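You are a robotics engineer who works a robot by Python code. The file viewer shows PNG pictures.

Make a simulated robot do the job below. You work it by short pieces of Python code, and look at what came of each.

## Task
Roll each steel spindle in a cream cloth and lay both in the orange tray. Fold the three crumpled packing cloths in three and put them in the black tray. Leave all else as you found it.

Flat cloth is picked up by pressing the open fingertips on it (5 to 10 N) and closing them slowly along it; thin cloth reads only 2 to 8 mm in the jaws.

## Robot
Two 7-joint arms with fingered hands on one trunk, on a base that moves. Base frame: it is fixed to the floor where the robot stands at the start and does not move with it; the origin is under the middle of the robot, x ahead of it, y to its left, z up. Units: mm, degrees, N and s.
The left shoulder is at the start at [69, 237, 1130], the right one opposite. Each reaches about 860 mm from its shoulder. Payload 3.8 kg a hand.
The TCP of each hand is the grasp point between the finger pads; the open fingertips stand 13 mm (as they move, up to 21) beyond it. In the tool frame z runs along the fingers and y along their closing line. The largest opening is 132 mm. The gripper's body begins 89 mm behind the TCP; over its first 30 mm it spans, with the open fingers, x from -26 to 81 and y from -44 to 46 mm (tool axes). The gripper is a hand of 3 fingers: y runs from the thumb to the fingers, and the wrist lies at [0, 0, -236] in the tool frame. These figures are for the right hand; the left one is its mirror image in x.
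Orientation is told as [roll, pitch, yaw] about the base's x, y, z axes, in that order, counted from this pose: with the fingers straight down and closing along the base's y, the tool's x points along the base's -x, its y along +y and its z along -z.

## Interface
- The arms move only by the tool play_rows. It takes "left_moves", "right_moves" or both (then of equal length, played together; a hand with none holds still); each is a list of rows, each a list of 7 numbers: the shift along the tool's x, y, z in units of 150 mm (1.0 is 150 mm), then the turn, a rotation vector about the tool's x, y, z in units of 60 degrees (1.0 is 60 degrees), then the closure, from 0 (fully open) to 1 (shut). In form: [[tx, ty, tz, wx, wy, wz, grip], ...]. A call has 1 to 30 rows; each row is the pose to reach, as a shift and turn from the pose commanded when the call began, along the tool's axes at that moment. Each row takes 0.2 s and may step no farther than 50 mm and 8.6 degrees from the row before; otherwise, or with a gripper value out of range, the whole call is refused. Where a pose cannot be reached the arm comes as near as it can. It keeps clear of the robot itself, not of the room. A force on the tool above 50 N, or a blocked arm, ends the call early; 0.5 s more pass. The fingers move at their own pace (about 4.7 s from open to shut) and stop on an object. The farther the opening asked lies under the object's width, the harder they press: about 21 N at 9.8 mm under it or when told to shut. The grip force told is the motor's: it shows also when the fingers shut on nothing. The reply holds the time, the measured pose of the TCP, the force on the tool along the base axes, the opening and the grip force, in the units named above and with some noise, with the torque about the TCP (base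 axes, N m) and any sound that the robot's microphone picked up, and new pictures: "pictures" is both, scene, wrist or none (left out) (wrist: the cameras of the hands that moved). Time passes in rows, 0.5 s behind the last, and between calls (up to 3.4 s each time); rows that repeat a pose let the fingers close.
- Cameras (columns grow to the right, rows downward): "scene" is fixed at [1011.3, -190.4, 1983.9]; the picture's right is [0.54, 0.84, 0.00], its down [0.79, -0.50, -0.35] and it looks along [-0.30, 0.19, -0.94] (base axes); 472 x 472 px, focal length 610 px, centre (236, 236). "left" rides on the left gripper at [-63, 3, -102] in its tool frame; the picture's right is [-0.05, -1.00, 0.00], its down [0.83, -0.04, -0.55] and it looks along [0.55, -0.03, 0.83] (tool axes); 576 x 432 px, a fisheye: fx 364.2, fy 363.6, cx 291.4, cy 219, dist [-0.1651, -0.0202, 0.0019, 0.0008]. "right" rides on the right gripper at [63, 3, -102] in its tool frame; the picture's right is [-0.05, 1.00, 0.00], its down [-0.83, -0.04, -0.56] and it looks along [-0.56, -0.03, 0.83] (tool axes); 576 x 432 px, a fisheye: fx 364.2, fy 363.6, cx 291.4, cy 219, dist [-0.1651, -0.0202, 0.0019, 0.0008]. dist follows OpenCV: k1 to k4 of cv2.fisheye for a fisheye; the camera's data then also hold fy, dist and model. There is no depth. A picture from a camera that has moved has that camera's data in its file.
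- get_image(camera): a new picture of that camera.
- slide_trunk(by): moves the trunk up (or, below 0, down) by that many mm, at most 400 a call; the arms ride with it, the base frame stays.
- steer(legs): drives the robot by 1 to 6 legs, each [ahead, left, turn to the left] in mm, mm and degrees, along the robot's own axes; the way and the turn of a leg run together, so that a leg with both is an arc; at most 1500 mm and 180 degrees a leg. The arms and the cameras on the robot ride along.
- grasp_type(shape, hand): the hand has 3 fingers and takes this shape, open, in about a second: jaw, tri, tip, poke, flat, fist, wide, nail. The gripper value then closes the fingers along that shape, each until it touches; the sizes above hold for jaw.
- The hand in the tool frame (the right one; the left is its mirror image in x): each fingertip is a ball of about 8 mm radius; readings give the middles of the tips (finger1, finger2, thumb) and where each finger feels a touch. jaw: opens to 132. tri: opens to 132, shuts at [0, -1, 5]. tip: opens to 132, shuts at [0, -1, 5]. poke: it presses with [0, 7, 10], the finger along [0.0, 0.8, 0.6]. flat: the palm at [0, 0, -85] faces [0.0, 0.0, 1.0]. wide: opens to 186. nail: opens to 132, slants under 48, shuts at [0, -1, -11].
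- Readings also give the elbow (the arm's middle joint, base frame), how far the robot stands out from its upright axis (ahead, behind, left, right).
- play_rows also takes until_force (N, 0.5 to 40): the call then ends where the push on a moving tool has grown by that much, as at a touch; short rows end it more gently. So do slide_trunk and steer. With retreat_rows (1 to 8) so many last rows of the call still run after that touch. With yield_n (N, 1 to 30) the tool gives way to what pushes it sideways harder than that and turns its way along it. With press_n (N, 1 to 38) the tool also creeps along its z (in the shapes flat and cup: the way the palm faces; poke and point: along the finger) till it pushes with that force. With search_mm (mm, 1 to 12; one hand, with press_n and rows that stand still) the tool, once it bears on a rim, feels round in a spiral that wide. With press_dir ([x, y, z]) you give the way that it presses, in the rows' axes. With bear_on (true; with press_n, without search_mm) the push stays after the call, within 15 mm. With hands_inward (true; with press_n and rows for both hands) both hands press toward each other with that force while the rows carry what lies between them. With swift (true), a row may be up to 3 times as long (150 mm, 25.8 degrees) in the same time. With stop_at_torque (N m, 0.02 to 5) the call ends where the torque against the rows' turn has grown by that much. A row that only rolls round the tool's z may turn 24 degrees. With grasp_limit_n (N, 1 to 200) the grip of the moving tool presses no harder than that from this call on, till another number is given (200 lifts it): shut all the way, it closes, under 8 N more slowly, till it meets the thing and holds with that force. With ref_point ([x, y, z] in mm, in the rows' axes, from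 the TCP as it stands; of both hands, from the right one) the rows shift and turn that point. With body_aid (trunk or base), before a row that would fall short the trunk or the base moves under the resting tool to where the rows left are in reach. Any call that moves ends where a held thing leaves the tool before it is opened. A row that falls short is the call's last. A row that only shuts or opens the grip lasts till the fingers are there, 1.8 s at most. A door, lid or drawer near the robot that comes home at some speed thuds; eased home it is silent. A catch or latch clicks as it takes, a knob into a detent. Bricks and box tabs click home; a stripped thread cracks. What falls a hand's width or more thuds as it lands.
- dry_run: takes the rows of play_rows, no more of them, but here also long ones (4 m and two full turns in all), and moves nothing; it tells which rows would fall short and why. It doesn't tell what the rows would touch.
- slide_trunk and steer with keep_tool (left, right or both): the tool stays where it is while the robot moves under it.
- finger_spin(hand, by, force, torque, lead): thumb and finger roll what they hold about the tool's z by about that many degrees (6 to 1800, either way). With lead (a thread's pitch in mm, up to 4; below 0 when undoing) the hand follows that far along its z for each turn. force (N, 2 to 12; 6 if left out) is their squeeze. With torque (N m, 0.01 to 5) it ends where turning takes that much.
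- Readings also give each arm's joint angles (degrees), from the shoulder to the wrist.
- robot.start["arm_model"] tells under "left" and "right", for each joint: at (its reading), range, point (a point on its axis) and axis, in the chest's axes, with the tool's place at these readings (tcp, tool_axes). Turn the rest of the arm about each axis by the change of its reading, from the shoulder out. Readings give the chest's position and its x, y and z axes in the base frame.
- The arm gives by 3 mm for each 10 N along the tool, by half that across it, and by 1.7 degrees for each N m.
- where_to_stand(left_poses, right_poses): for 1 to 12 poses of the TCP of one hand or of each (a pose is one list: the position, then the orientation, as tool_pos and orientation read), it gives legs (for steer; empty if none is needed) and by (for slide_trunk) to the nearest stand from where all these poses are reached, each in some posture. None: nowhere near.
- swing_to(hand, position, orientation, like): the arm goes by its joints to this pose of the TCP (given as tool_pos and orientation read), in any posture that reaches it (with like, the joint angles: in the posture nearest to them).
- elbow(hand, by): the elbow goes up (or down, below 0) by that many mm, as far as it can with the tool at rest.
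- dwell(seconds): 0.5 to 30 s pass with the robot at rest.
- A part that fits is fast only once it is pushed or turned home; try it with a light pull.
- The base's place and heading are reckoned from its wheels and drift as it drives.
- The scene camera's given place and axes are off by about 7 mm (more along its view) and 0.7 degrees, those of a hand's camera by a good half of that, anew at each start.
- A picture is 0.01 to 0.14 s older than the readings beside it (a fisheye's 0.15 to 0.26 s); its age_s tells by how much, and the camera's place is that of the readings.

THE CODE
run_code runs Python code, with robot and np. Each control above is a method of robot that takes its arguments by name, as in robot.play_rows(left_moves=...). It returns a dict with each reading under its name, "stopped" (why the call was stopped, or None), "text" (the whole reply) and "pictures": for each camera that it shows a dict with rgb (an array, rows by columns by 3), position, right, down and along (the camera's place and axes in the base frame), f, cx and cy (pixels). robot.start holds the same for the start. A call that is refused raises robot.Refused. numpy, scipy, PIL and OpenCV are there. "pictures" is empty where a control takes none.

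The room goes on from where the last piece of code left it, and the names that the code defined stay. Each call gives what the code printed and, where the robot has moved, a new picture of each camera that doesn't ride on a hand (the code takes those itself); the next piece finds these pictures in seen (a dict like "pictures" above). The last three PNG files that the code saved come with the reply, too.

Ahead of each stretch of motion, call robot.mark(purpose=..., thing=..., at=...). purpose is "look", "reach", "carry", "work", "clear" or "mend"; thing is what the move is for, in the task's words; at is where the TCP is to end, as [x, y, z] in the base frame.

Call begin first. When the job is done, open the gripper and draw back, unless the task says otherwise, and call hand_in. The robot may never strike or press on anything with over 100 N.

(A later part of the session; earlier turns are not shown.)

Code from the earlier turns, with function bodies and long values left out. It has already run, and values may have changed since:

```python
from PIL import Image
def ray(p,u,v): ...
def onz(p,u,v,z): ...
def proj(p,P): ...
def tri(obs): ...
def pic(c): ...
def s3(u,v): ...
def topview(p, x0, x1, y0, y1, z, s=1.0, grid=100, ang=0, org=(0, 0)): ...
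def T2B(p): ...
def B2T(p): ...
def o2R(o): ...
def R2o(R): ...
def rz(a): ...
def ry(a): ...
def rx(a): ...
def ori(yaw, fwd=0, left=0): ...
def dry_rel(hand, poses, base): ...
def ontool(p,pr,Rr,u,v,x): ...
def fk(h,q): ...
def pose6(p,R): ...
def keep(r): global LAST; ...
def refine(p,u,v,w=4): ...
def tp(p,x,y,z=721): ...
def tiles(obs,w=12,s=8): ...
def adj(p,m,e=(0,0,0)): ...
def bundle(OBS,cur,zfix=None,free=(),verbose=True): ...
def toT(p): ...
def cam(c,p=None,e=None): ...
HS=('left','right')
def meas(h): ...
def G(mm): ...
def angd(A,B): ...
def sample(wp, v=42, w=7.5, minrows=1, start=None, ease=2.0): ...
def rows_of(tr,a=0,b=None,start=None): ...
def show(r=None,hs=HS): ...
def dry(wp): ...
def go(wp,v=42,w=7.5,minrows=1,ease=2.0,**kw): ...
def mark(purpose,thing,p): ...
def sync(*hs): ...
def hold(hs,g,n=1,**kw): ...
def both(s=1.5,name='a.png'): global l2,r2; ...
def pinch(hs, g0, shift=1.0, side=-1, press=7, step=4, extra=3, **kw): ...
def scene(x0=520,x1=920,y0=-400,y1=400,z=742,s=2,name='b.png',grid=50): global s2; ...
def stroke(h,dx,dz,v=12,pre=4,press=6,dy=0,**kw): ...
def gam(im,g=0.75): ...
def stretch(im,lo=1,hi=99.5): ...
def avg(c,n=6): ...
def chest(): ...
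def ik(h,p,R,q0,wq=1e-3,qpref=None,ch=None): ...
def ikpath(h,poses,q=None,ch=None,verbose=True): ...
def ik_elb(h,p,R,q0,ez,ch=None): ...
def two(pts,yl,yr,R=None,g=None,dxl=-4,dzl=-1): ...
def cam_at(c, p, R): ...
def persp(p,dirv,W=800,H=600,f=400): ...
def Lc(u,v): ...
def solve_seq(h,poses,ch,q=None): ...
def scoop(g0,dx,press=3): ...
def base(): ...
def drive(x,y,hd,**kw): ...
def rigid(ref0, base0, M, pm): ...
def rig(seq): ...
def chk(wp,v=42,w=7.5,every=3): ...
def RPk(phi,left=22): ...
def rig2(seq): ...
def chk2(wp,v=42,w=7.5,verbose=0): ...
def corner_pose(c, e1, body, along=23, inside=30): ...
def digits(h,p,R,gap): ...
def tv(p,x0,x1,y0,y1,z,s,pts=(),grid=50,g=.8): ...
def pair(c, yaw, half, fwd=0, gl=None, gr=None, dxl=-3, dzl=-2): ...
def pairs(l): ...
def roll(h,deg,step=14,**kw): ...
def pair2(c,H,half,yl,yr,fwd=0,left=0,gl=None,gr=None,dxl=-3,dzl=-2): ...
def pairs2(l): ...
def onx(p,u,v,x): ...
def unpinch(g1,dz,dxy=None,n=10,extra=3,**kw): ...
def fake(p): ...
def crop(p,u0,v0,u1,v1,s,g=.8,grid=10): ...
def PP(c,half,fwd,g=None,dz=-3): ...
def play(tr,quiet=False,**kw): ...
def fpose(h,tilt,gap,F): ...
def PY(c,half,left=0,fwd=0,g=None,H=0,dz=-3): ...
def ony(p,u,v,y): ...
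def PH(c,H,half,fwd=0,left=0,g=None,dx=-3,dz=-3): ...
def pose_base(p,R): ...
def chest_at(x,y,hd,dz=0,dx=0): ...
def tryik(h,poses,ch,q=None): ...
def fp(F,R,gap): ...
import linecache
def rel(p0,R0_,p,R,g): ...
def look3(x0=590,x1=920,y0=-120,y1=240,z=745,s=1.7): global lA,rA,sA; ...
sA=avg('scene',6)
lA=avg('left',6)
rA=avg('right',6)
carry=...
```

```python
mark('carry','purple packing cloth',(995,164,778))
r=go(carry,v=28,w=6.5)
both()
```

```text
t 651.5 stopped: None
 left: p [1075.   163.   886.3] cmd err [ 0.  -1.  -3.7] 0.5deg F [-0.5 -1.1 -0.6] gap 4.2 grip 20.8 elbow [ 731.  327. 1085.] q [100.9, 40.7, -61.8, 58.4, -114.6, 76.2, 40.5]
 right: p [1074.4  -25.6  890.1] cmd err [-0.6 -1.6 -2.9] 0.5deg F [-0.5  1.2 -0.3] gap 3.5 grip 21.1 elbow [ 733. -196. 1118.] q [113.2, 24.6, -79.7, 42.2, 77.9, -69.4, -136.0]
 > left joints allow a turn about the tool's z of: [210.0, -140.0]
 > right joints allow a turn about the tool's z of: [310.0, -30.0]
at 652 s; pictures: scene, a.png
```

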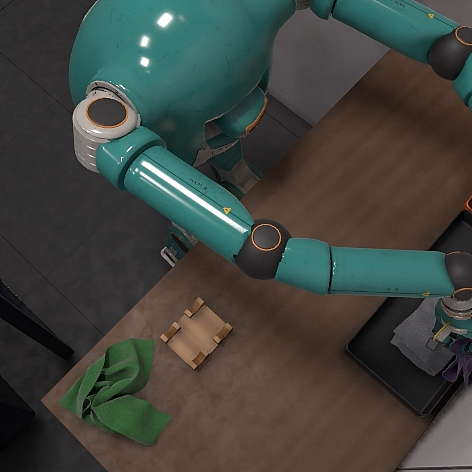

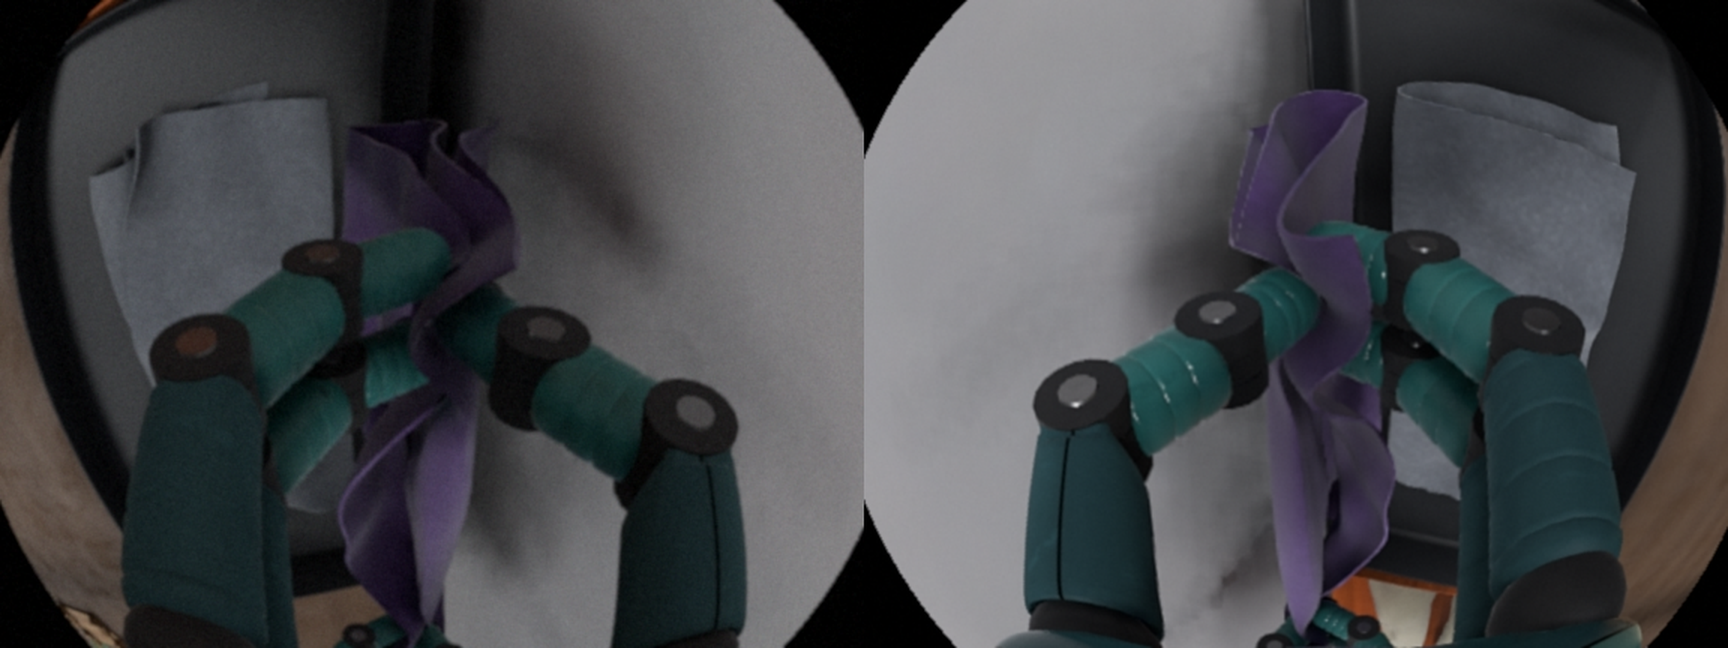

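```python
sA=avg('scene',8); lA=avg('left',4); rA=avg('right',4)
Image.fromarray(np.hstack([crop(lA,210,50,370,230,4,grid=20,g=.6),crop(rA,220,40,380,220,4,grid=20,g=.6),crop(sA,412,320,472,410,8,g=.5)])).save('a.png')
```

```text
at 652 s; pictures: a.png
```

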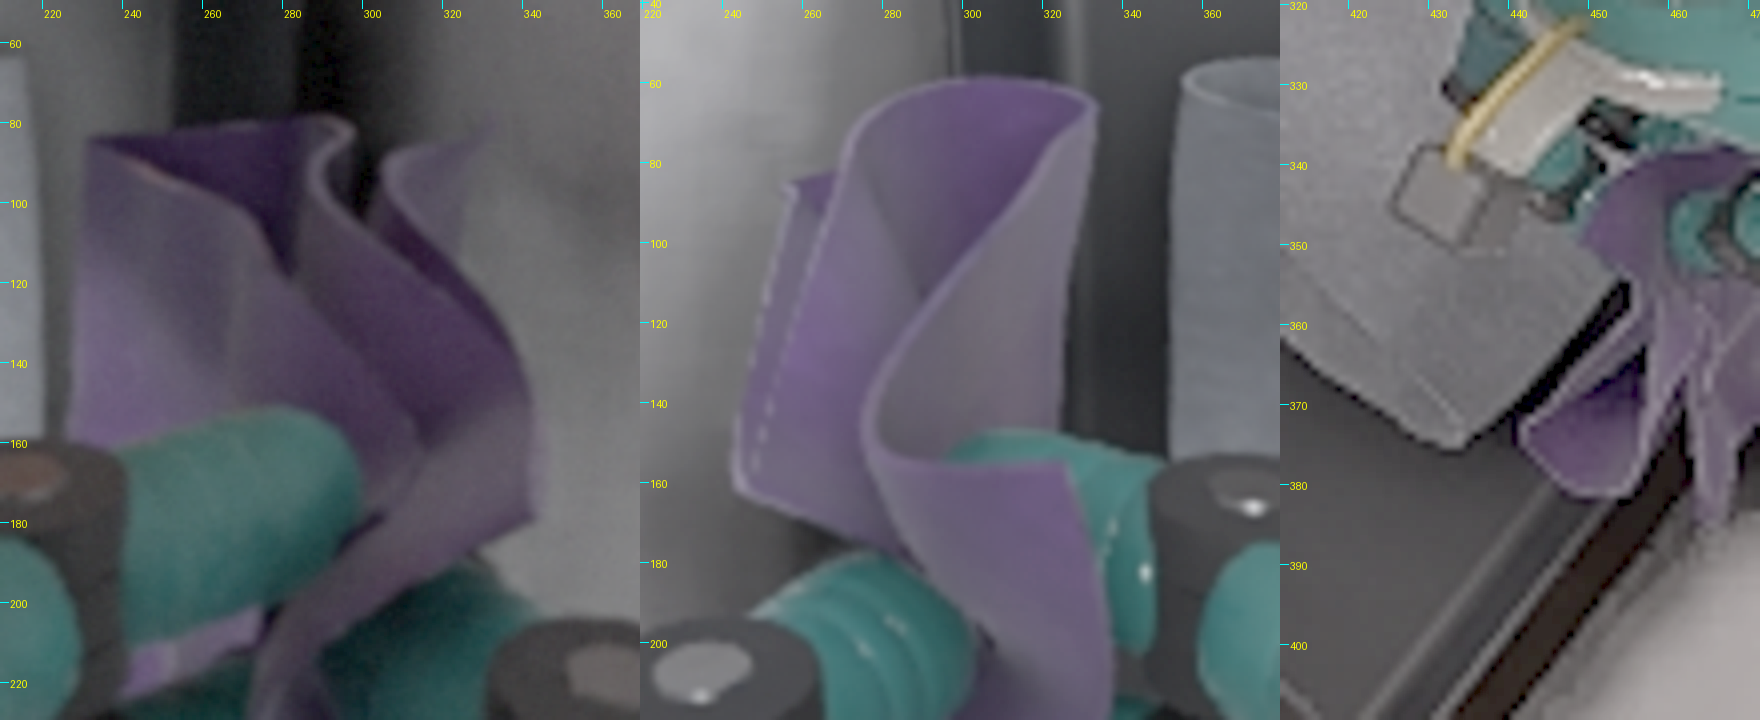

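```python
print('fold bottom right',tri([(sA,441.3,373),(rA,333,65)]))
print('mid layer',tri([(sA,454,381),(rA,280,64)]))
print('B corner right',tri([(sA,466,385.5),(rA,255.5,85.5)]))
print('left fold',ony(lA,231.5,84.5,192).round(0),'left B',ony(lA,333,80,198).round(0),'left mid',ony(lA,292,78,198).round(0))
```

```text
fold bottom right (array([1083.1,  -63.2,  826.4]), [0.9, 0.9])
mid layer (array([1107.6,  -62.6,  833. ]), [2.1, 2.1])
B corner right (array([1132.6,  -47. ,  813.5]), [1.3, 1.3])
left fold [1077.  192.  804.] left B [1120.  198.  830.] left mid [1101.  198.  825.]
at 652 s; pictures: none, as the robot has not moved
```

```python
mark('carry','purple packing cloth',(994,165,778))
wp=pairs2([PH((1060,71,862),90,94,24,0,None,0,-3),PH((1047,71,834),90,94,24,0,None,0,-3),PH((1028,71,812),90,94,24,0,None,0,-3),PH((1006,71,791),90,94,24,0,None,0,-3),PH((993,71,781),90,94,24,0,None,0,-3)])
go(wp,v=13)
both()
l2=avg('left',4);r2=avg('right',4)
a=tv(l2,900,1140,-140,290,757,2,g=.7);b=tv(r2,900,1140,-140,290,757,2,g=.7)
Image.fromarray(np.hstack([np.array(a),np.array(b)])).save('c.png')
```

```text
t 654.7 stopped: None
 left: p [992.8 163.7 774.7] cmd err [-0.2 -1.3 -3.3] 0.1deg F [-0.4 -1.1 -0.5] gap 4.2 grip 21.5 elbow [ 699.  387. 1024.] q [86.5, 47.9, -65.0, 83.3, -124.0, 71.3, 58.2]
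 right: p [992.6 -25.  778. ] cmd err [-0.4 -2.  -3. ] 0.5deg F [-0.3  1.5  0. ] gap 3.5 grip 20.7 elbow [ 729. -258. 1076.] q [104.2, 33.2, -87.3, 72.0, 66.3, -64.0, -110.9]
 > left joints allow a turn about the tool's z of: [240.0, -140.0]
 > right joints allow a turn about the tool's z of: [350.0, -60.0]
at 655 s; pictures: scene, a.png, c.png
```

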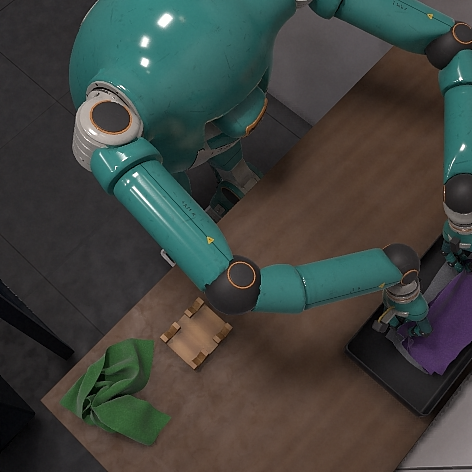

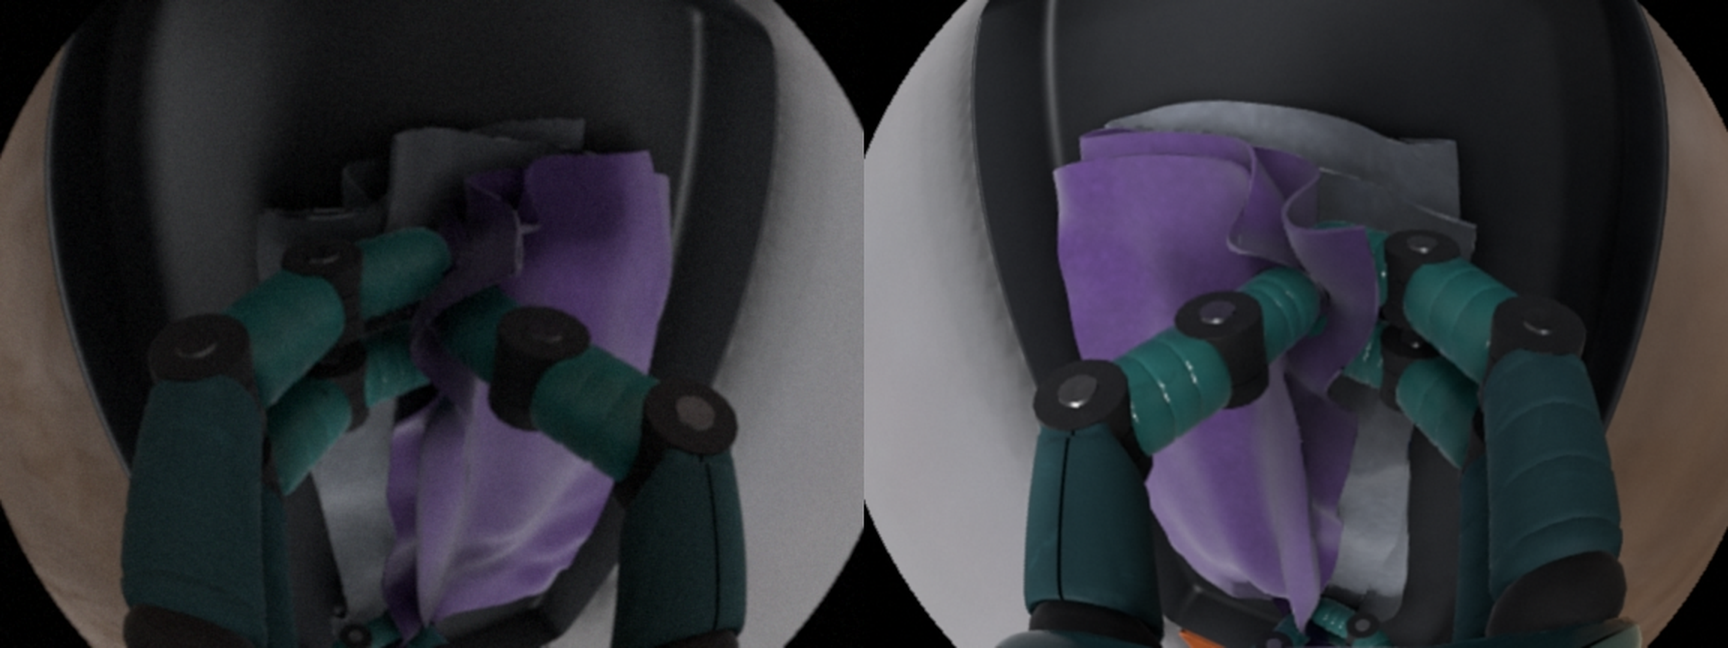

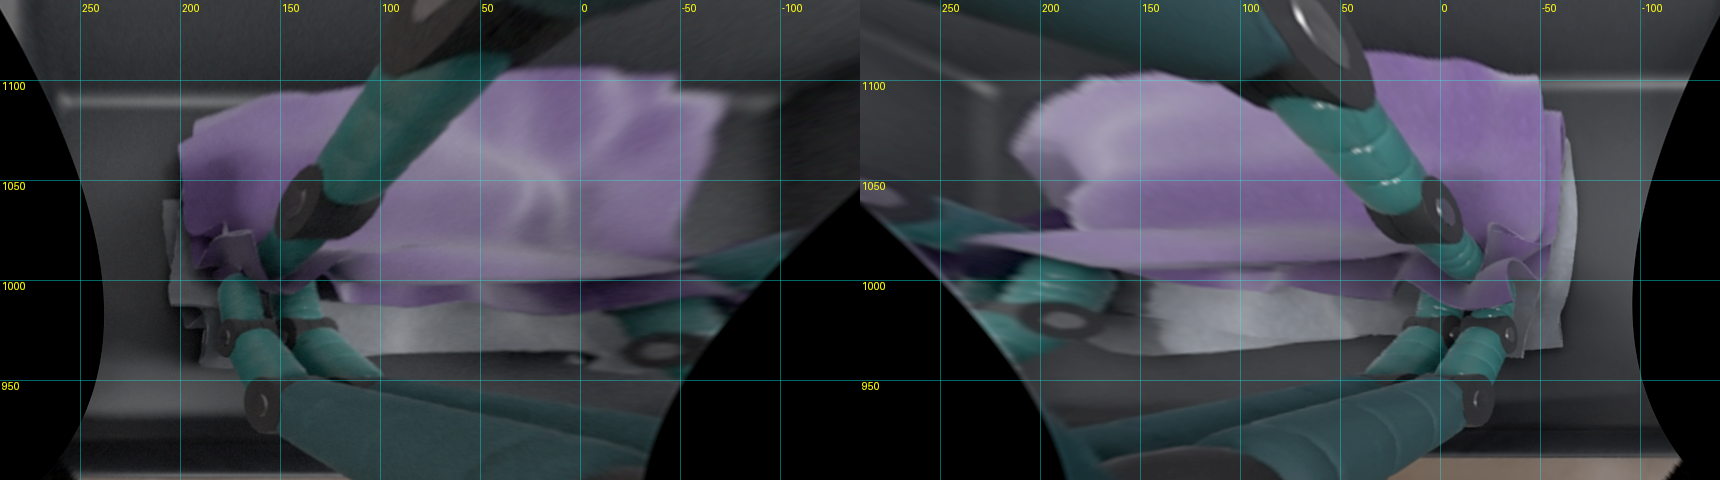

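```python
mark('clear','purple packing cloth',(975,165,862))
g=G(19)
wp0=pairs2([PH((986,71,780),90,94,22,0,1.0,0,-3)])
wp1=pairs2([PH((983,71,780),90,94,17,0,g,0,-3)])
wp2=pairs2([PH((974,71,779),90,94,6,0,g,0,-3),PH((961,71,779),90,94,-5,0,g,-2,-3),PH((959,71,806),90,94,-3,0,g),PH((975,71,866),90,94,6,0,G(40))])
tr0=sample(wp0,v=5,ease=0);st={h:list(tr0[h][-1]) for h in HS}
tr1=sample(wp1,v=10,minrows=4,start=st);st={h:list(tr1[h][-1]) for h in HS}
tr2=sample(wp2,v=[6,6,15,30],w=5,start=st)
play({h:tr0[h]+tr1[h]+tr2[h] for h in HS})
both()
l2=avg('left',4);r2=avg('right',4)
a=tv(l2,900,1140,-140,290,757,2,g=.7);b=tv(r2,900,1140,-140,290,757,2,g=.7)
Image.fromarray(np.hstack([np.array(a),np.array(b)])).save('c.png')
```

```text
t 658.4 stopped: None
 left: p [972.5 163.9 860. ] cmd err [ 0.5 -1.1 -3. ] 0.2deg F [-0.4 -0.2 -0.7] gap 39.2 grip 0.0 elbow [ 721.  357. 1075.] q [97.3, 45.6, -60.7, 71.0, -102.9, 90.6, 45.8]
 right: p [974.7 -24.6 862.7] cmd err [-0.3 -1.6 -3.3] 0.4deg F [-0.1  0.3  0.2] gap 39.2 grip 0.0 elbow [ 734. -228. 1115.] q [111.2, 29.9, -78.8, 56.2, 88.5, -82.9, -130.6]
 > left joints allow a turn about the tool's z of: [210.0, -130.0]
 > right joints allow a turn about the tool's z of: [300.0, -40.0]
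at 658 s; pictures: scene, a.png, c.png
```

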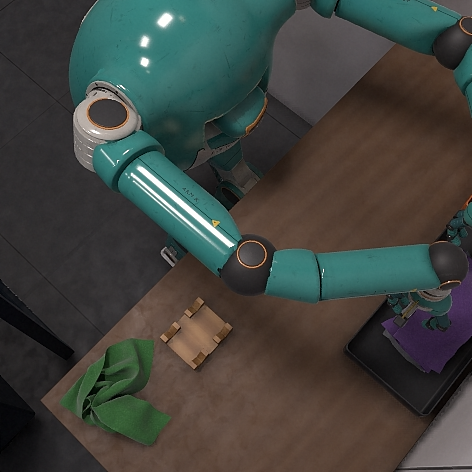

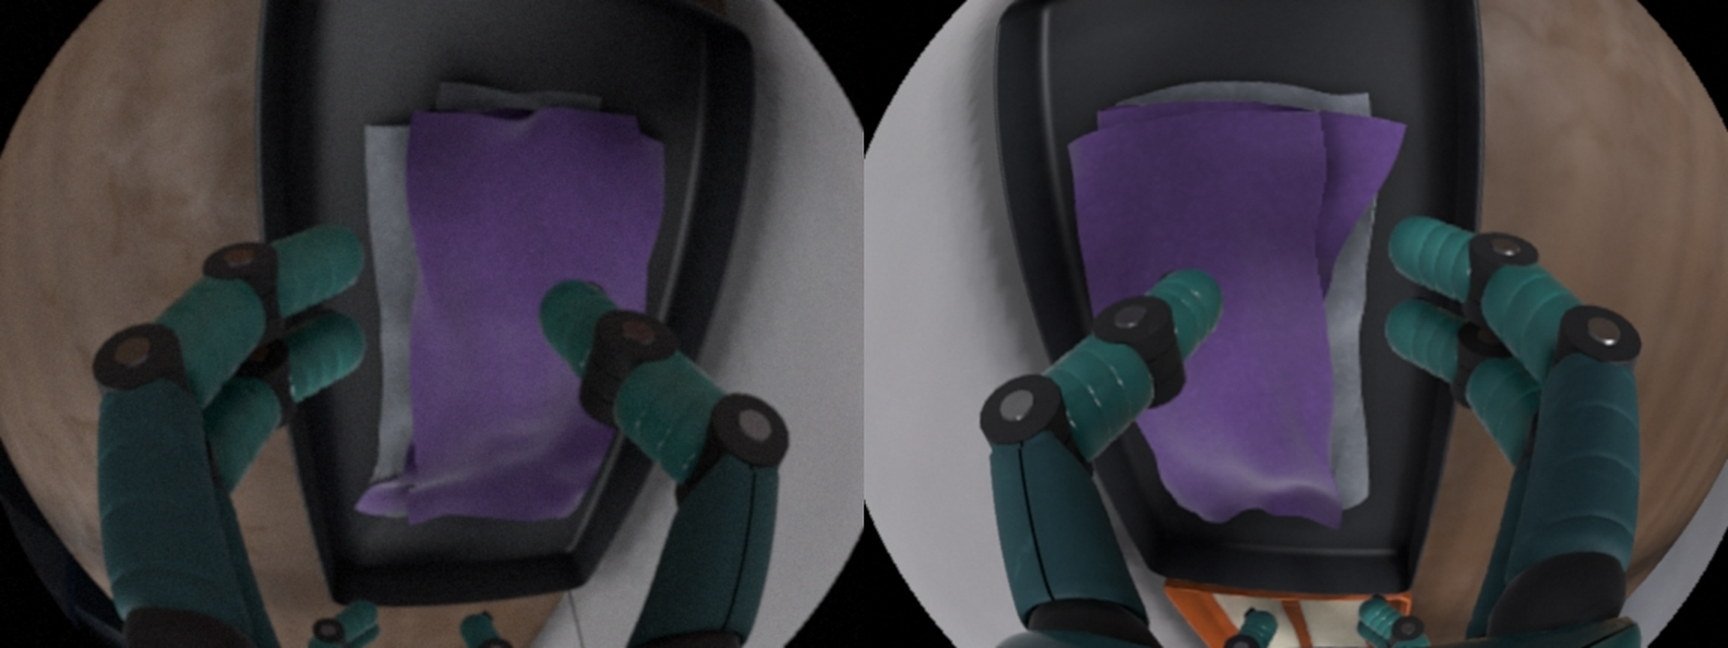

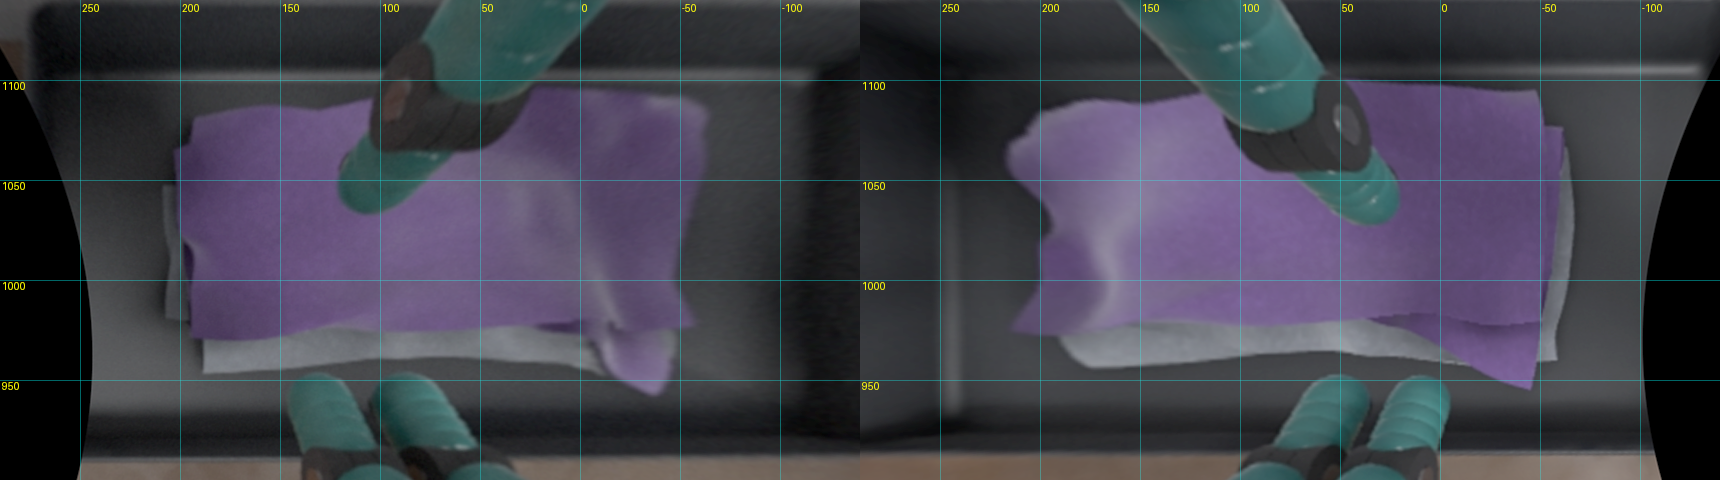

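```python
sA=avg('scene',10)
tv(sA,530,800,-630,-230,745,3.6,g=.7).save('a.png')
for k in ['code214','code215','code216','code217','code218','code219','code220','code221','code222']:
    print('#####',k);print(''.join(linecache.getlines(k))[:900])
```

```text
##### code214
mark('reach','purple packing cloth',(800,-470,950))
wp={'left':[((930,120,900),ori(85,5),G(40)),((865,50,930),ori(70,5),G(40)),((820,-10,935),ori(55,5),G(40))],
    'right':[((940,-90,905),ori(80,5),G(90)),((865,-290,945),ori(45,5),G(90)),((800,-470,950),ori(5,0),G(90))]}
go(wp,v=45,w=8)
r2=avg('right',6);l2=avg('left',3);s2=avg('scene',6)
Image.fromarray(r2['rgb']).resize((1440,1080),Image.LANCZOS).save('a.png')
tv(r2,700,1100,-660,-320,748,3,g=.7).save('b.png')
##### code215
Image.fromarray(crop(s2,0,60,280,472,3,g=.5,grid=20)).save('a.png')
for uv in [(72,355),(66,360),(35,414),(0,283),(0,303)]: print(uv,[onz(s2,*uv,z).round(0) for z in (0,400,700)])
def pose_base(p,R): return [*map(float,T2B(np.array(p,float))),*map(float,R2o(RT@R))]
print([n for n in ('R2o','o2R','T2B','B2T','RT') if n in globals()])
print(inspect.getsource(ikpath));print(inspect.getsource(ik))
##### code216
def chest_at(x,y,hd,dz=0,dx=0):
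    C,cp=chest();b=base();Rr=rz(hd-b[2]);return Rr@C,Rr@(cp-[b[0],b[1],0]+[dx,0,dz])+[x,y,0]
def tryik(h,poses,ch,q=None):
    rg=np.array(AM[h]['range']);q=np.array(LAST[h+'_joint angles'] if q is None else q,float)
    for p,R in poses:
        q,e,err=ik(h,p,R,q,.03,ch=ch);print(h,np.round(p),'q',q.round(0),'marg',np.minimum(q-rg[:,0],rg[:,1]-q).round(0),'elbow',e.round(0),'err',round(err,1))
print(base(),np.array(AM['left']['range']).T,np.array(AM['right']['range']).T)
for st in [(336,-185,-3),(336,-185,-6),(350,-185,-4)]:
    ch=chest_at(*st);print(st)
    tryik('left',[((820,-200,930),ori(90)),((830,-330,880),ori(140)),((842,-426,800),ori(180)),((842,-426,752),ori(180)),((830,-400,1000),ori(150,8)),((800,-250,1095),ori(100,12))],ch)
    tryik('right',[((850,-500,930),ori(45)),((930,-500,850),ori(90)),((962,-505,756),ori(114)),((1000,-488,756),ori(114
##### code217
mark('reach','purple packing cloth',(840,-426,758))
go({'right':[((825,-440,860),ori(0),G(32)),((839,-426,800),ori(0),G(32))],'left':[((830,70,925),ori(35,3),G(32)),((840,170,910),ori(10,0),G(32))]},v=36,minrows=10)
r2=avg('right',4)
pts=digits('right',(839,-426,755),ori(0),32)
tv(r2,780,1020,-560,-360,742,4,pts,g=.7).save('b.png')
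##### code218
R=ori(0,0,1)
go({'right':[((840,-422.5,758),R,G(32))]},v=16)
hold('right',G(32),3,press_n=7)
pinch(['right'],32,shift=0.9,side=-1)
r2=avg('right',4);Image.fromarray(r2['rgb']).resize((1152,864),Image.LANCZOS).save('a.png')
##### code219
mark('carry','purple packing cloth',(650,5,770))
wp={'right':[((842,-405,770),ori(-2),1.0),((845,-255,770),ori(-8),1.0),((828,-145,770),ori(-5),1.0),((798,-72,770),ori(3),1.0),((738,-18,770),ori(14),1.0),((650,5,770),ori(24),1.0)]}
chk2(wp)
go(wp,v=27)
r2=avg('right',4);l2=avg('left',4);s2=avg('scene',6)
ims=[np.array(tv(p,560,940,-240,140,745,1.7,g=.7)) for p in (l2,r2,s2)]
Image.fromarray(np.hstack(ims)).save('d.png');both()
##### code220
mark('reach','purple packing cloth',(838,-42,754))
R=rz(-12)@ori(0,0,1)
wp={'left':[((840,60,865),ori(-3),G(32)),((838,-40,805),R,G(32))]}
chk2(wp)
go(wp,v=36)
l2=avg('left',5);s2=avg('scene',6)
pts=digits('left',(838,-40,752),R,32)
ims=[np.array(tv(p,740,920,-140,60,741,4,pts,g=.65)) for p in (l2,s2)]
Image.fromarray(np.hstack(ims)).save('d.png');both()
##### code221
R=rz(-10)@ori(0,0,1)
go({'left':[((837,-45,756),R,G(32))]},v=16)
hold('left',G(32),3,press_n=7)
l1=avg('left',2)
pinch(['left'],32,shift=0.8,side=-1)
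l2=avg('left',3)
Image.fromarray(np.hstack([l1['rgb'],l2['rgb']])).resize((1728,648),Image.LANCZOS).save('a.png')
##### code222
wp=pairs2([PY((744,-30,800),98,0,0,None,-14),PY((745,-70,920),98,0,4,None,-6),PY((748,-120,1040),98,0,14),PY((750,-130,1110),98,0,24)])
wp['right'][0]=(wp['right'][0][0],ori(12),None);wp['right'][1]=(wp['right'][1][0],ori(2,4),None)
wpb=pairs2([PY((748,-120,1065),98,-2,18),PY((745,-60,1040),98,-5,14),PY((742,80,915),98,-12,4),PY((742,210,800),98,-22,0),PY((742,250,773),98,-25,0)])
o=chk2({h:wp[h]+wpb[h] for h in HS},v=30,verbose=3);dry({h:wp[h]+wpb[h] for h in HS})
at 658 s; pictures: a.png
```

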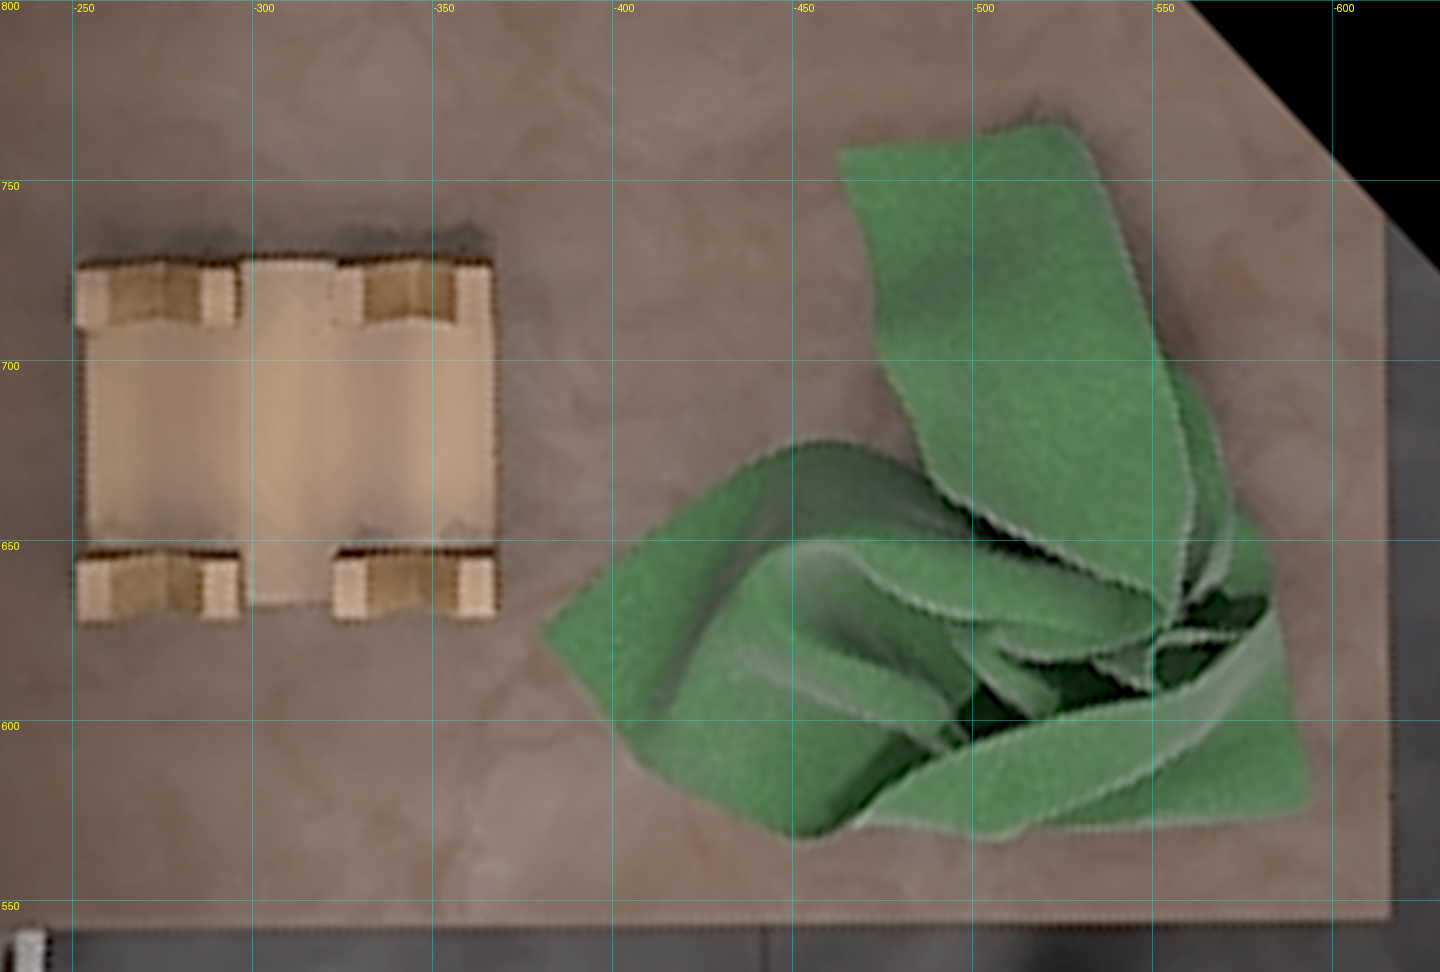

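```python
wp={'left':[((935,165,895),ori(70,5),G(32)),((875,168,910),ori(35,2),G(32)),((840,170,910),ori(5,0),G(32))],
    'right':[((935,-95,900),ori(65,4),G(70)),((830,-300,925),ori(-10,0),G(70)),((722,-478,885),ori(-85,0),G(70))]}
o=chk2(wp,v=45,w=8)
mark('reach','green packing cloth',(731,-495,757))
go(wp,v=45,w=8)
r2=avg('right',6);s2=avg('scene',6)
gam(Image.fromarray(r2['rgb']).resize((1440,1080),Image.LANCZOS),.7).save('a.png')
tv(r2,530,800,-630,-330,748,3.8,g=.7).save('b.png')
```

```text
left 23 rows; maxerr 0.0 at 1 margins [ 72.  70.  87.  41.  62.  16. 128.] elbow min [ 691.  364. 1080.] max [ 720.  425. 1101.] q end [ 96.  59. -58. 103. -90.  99. -20.]
right 23 rows; maxerr 0.0 at 1 margins [59. 34. 63. 34. 61. 27. 47.] elbow min [ 438. -529. 1121.] max [ 733. -245. 1201.] q end [ 95. 113. -84. 110. 103. -73.  11.]
t 663.4 stopped: None
 left: p [840.5 168.4 907.2] cmd err [ 0.5 -1.6 -2.8] 0.3deg F [-0.2 -0.3 -0.4] gap 31.8 grip 0.1 elbow [ 692.  424. 1099.] q [95.8, 59.0, -57.9, 102.9, -90.8, 98.6, -19.2]
 right: p [ 720.6 -479.8  884.2] cmd err [-1.4 -1.8 -0.8] 0.5deg F [0.3 0.7 0.4] gap 68.9 grip 0.0 elbow [ 437. -529. 1203.] q [91.4, 113.5, -81.3, 110.0, 102.9, -72.7, 11.1]
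 > left joints allow a turn about the tool's z of: [150.0, -190.0]
 > right joints allow a turn about the tool's z of: [160.0, -180.0]
at 663 s; pictures: scene, a.png, b.png
```

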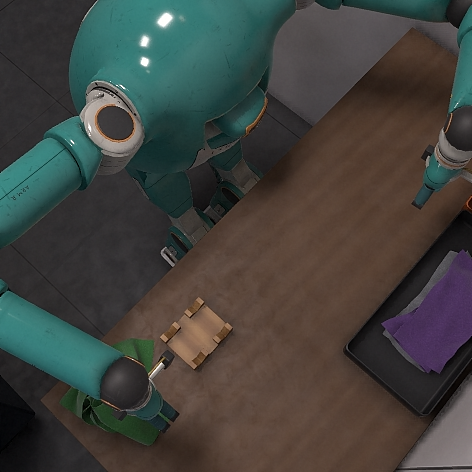

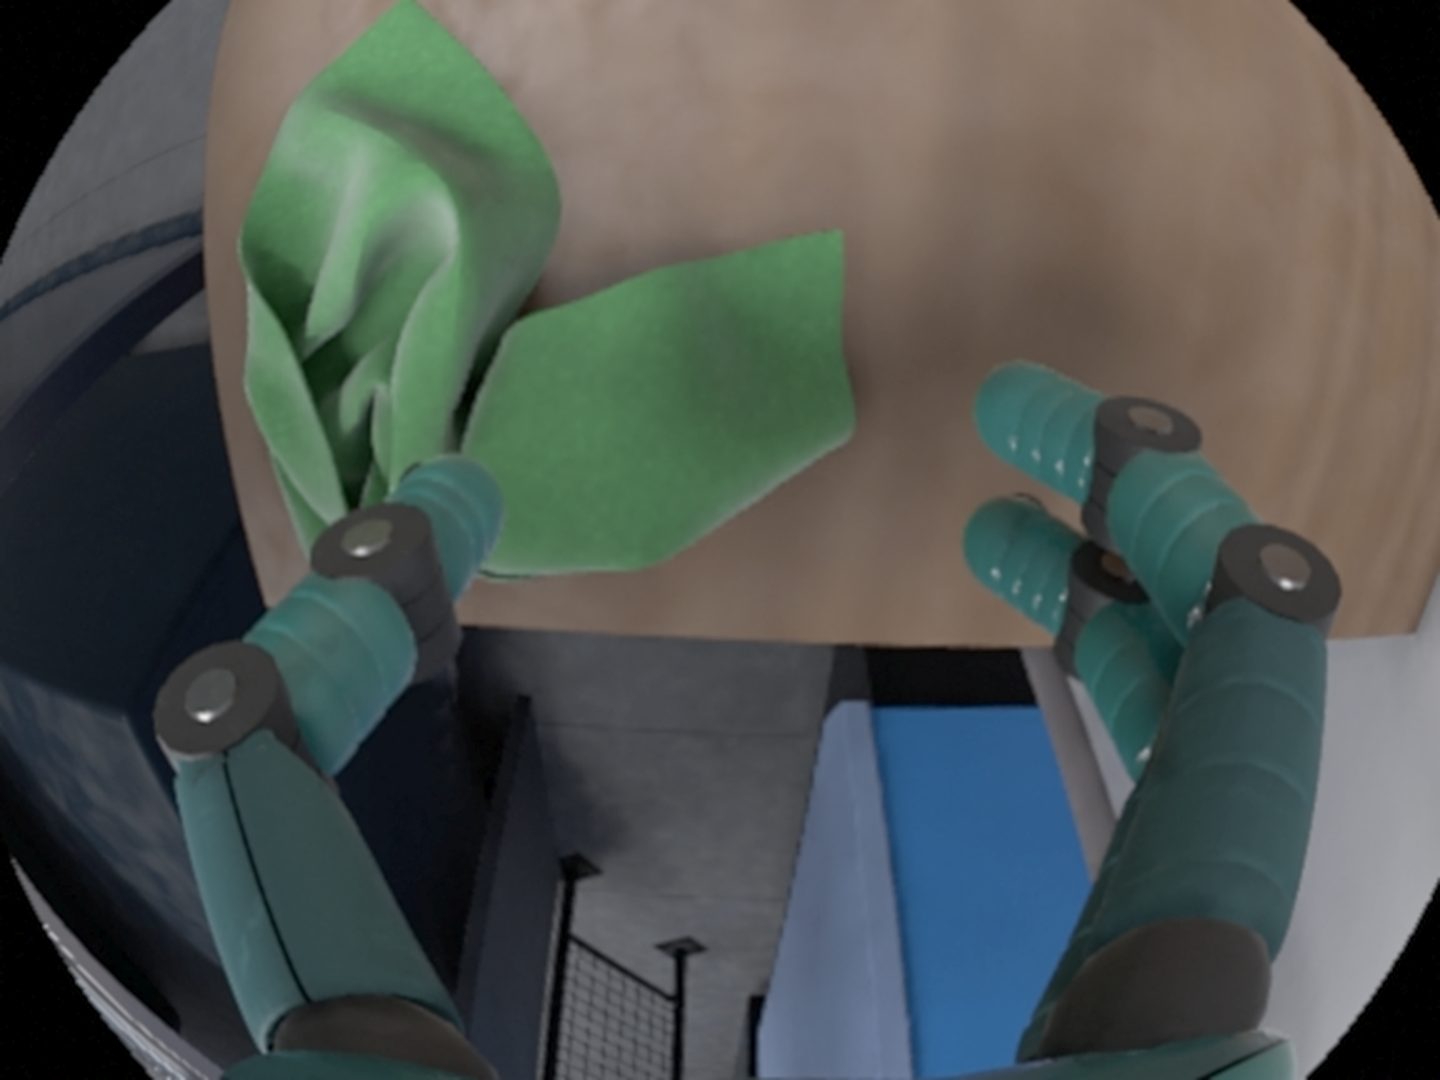

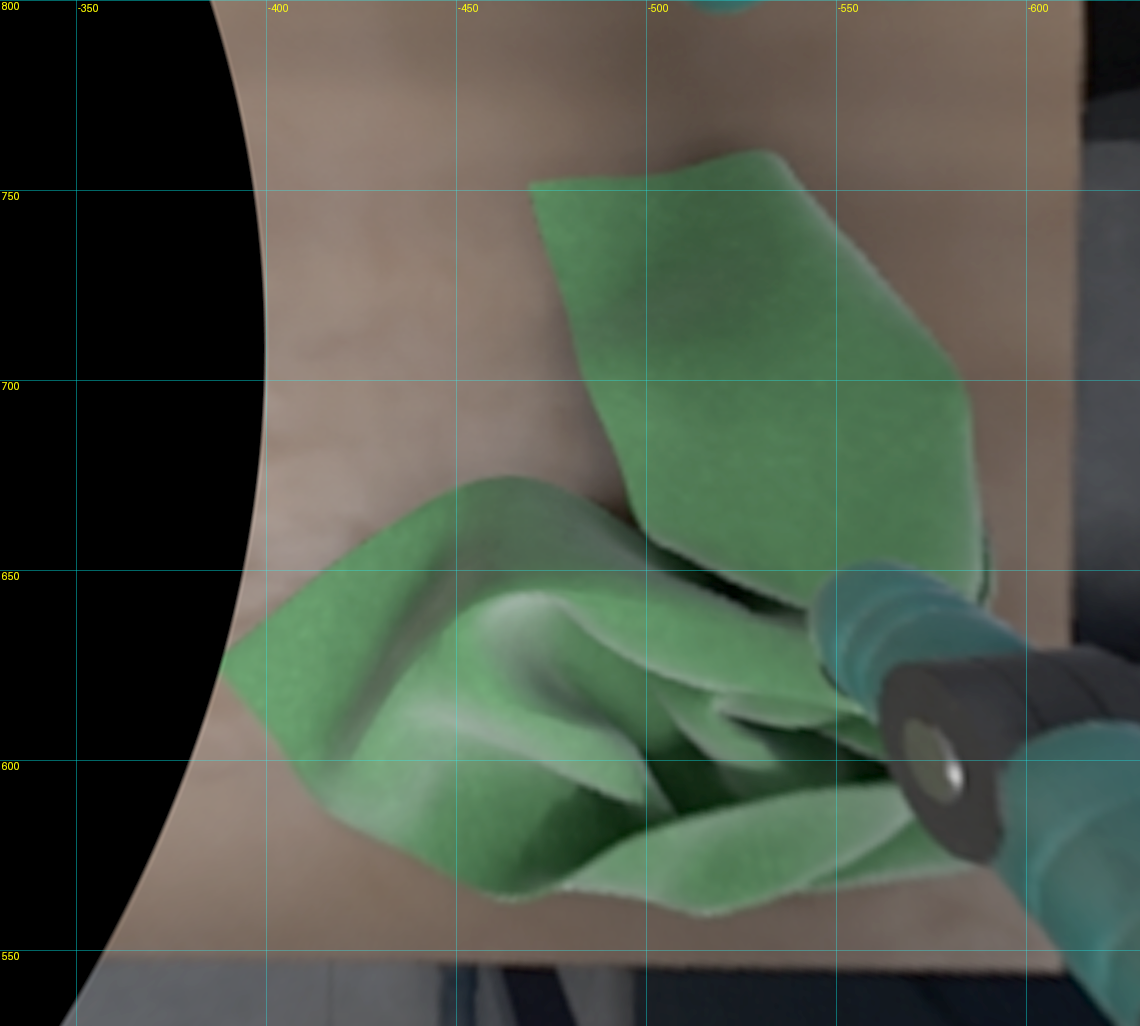

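```python
R=rz(-80)@ori(0,0,0.5)
mark('reach','green packing cloth',(720,-501,757))
go({'right':[((721,-498,795),R,G(32)),((720,-500,760),R,G(32))]},v=[26,14])
r=hold('right',G(32),3,press_n=7)
r1=avg('right',2)
pinch(['right'],32,shift=0.9,side=-1)
r2=avg('right',3)
Image.fromarray(np.hstack([r1['rgb'],r2['rgb']])).resize((1728,648),Image.LANCZOS).save('a.png')
```

```text
t 665.3 stopped: None
 right: p [ 718.9 -502.1  760. ] cmd err [-1.1 -2.1  0. ] 0.6deg F [0.  0.4 0.9] gap 30.8 grip 0.1 elbow [ 474. -531. 1169.] q [78.9, 104.9, -88.7, 103.4, 97.5, -53.4, 4.7]
 > right joints allow a turn about the tool's z of: [160.0, -170.0]
t 666.2 stopped: None
 right: p [ 719.1 -502.2  757.2] cmd err [-0.9 -2.2 -2.8] 0.6deg F [-0.1  0.5  4.6] gap 31.8 grip 0.0 elbow [ 476. -531. 1167.] q [78.6, 104.5, -88.7, 103.1, 97.4, -53.2, 4.7]
 > right joints allow a turn about the tool's z of: [160.0, -170.0]
t 669.2 stopped: None
 right: p [ 706.1 -504.1  755.6] cmd err [ 1.3  0.5 -1.6] 0.4deg F [1.3 1.6 8.3] gap 9.8 grip 21.3 elbow [ 468. -532. 1172.] q [77.3, 106.3, -89.1, 104.9, 97.4, -51.3, 4.3]
 > right joints allow a turn about the tool's z of: [160.0, -170.0]
at 669 s; pictures: scene, a.png
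```

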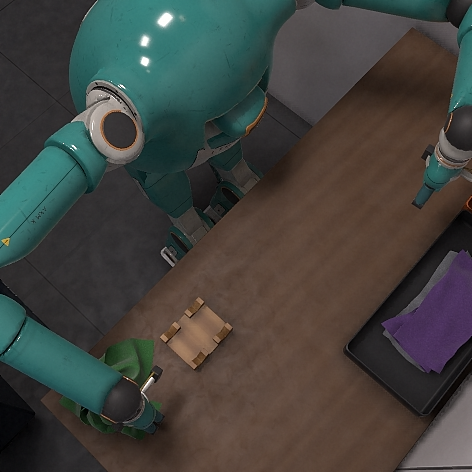

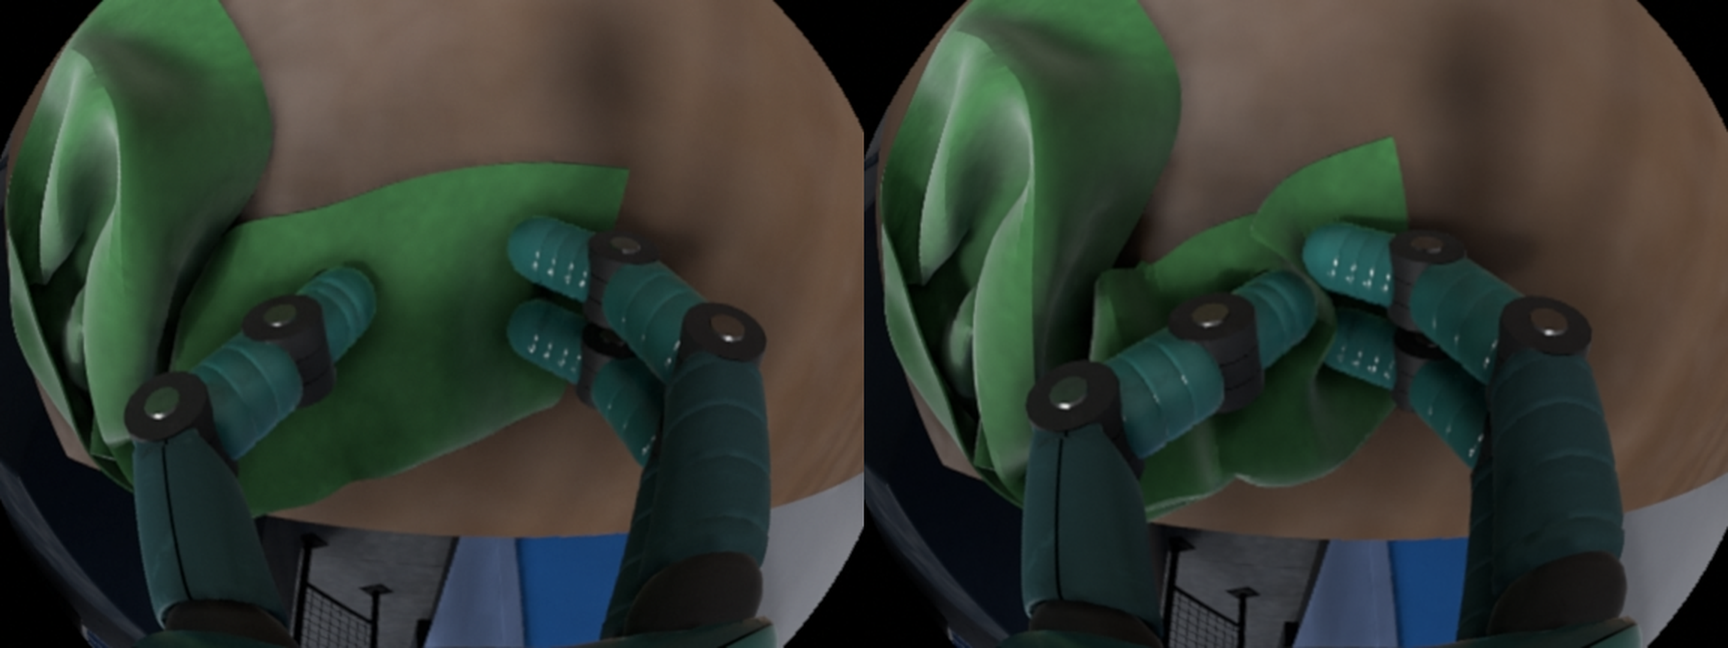

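```python
wp={'right':[((725,-505,771),ori(-82,0),1.0),((850,-510,772),ori(-85,5),1.0),((950,-490,773),ori(-72,14),1.0),((995,-430,774),ori(-45,18),1.0)]}
o=chk2(wp,v=27)
mark('work','green packing cloth',(995,-430,774))
go(wp,v=[16,27,27,24])
r2=avg('right',4);s2=avg('scene',6)
ims=[np.array(tv(p,540,1060,-640,-220,748,1.9,g=.7)) for p in (r2,s2)]
Image.fromarray(np.hstack(ims)).save('b.png')
gam(Image.fromarray(r2['rgb']).resize((1152,864),Image.LANCZOS),.7).save('a.png')
```

```text
right 14 rows; maxerr 0.0 at 7 margins [ 80.  41.  59.  41.  62.  55. 138.] elbow min [ 470. -531. 1088.] max [ 637. -447. 1172.] q end [ 90.  69. -82.  60.  95. -54. -34.]
t 672.7 stopped: None
 right: p [ 993.9 -429.7  769.6] cmd err [-1.1  0.3 -4.4] 0.4deg F [-0.3  0.3  0.1] gap 7.0 grip 20.8 elbow [ 637. -447. 1085.] q [89.0, 68.8, -80.8, 60.2, 94.7, -54.0, -34.2]
 > right joints allow a turn about the tool's z of: [200.0, -130.0]
at 673 s; pictures: scene, b.png, a.png
```

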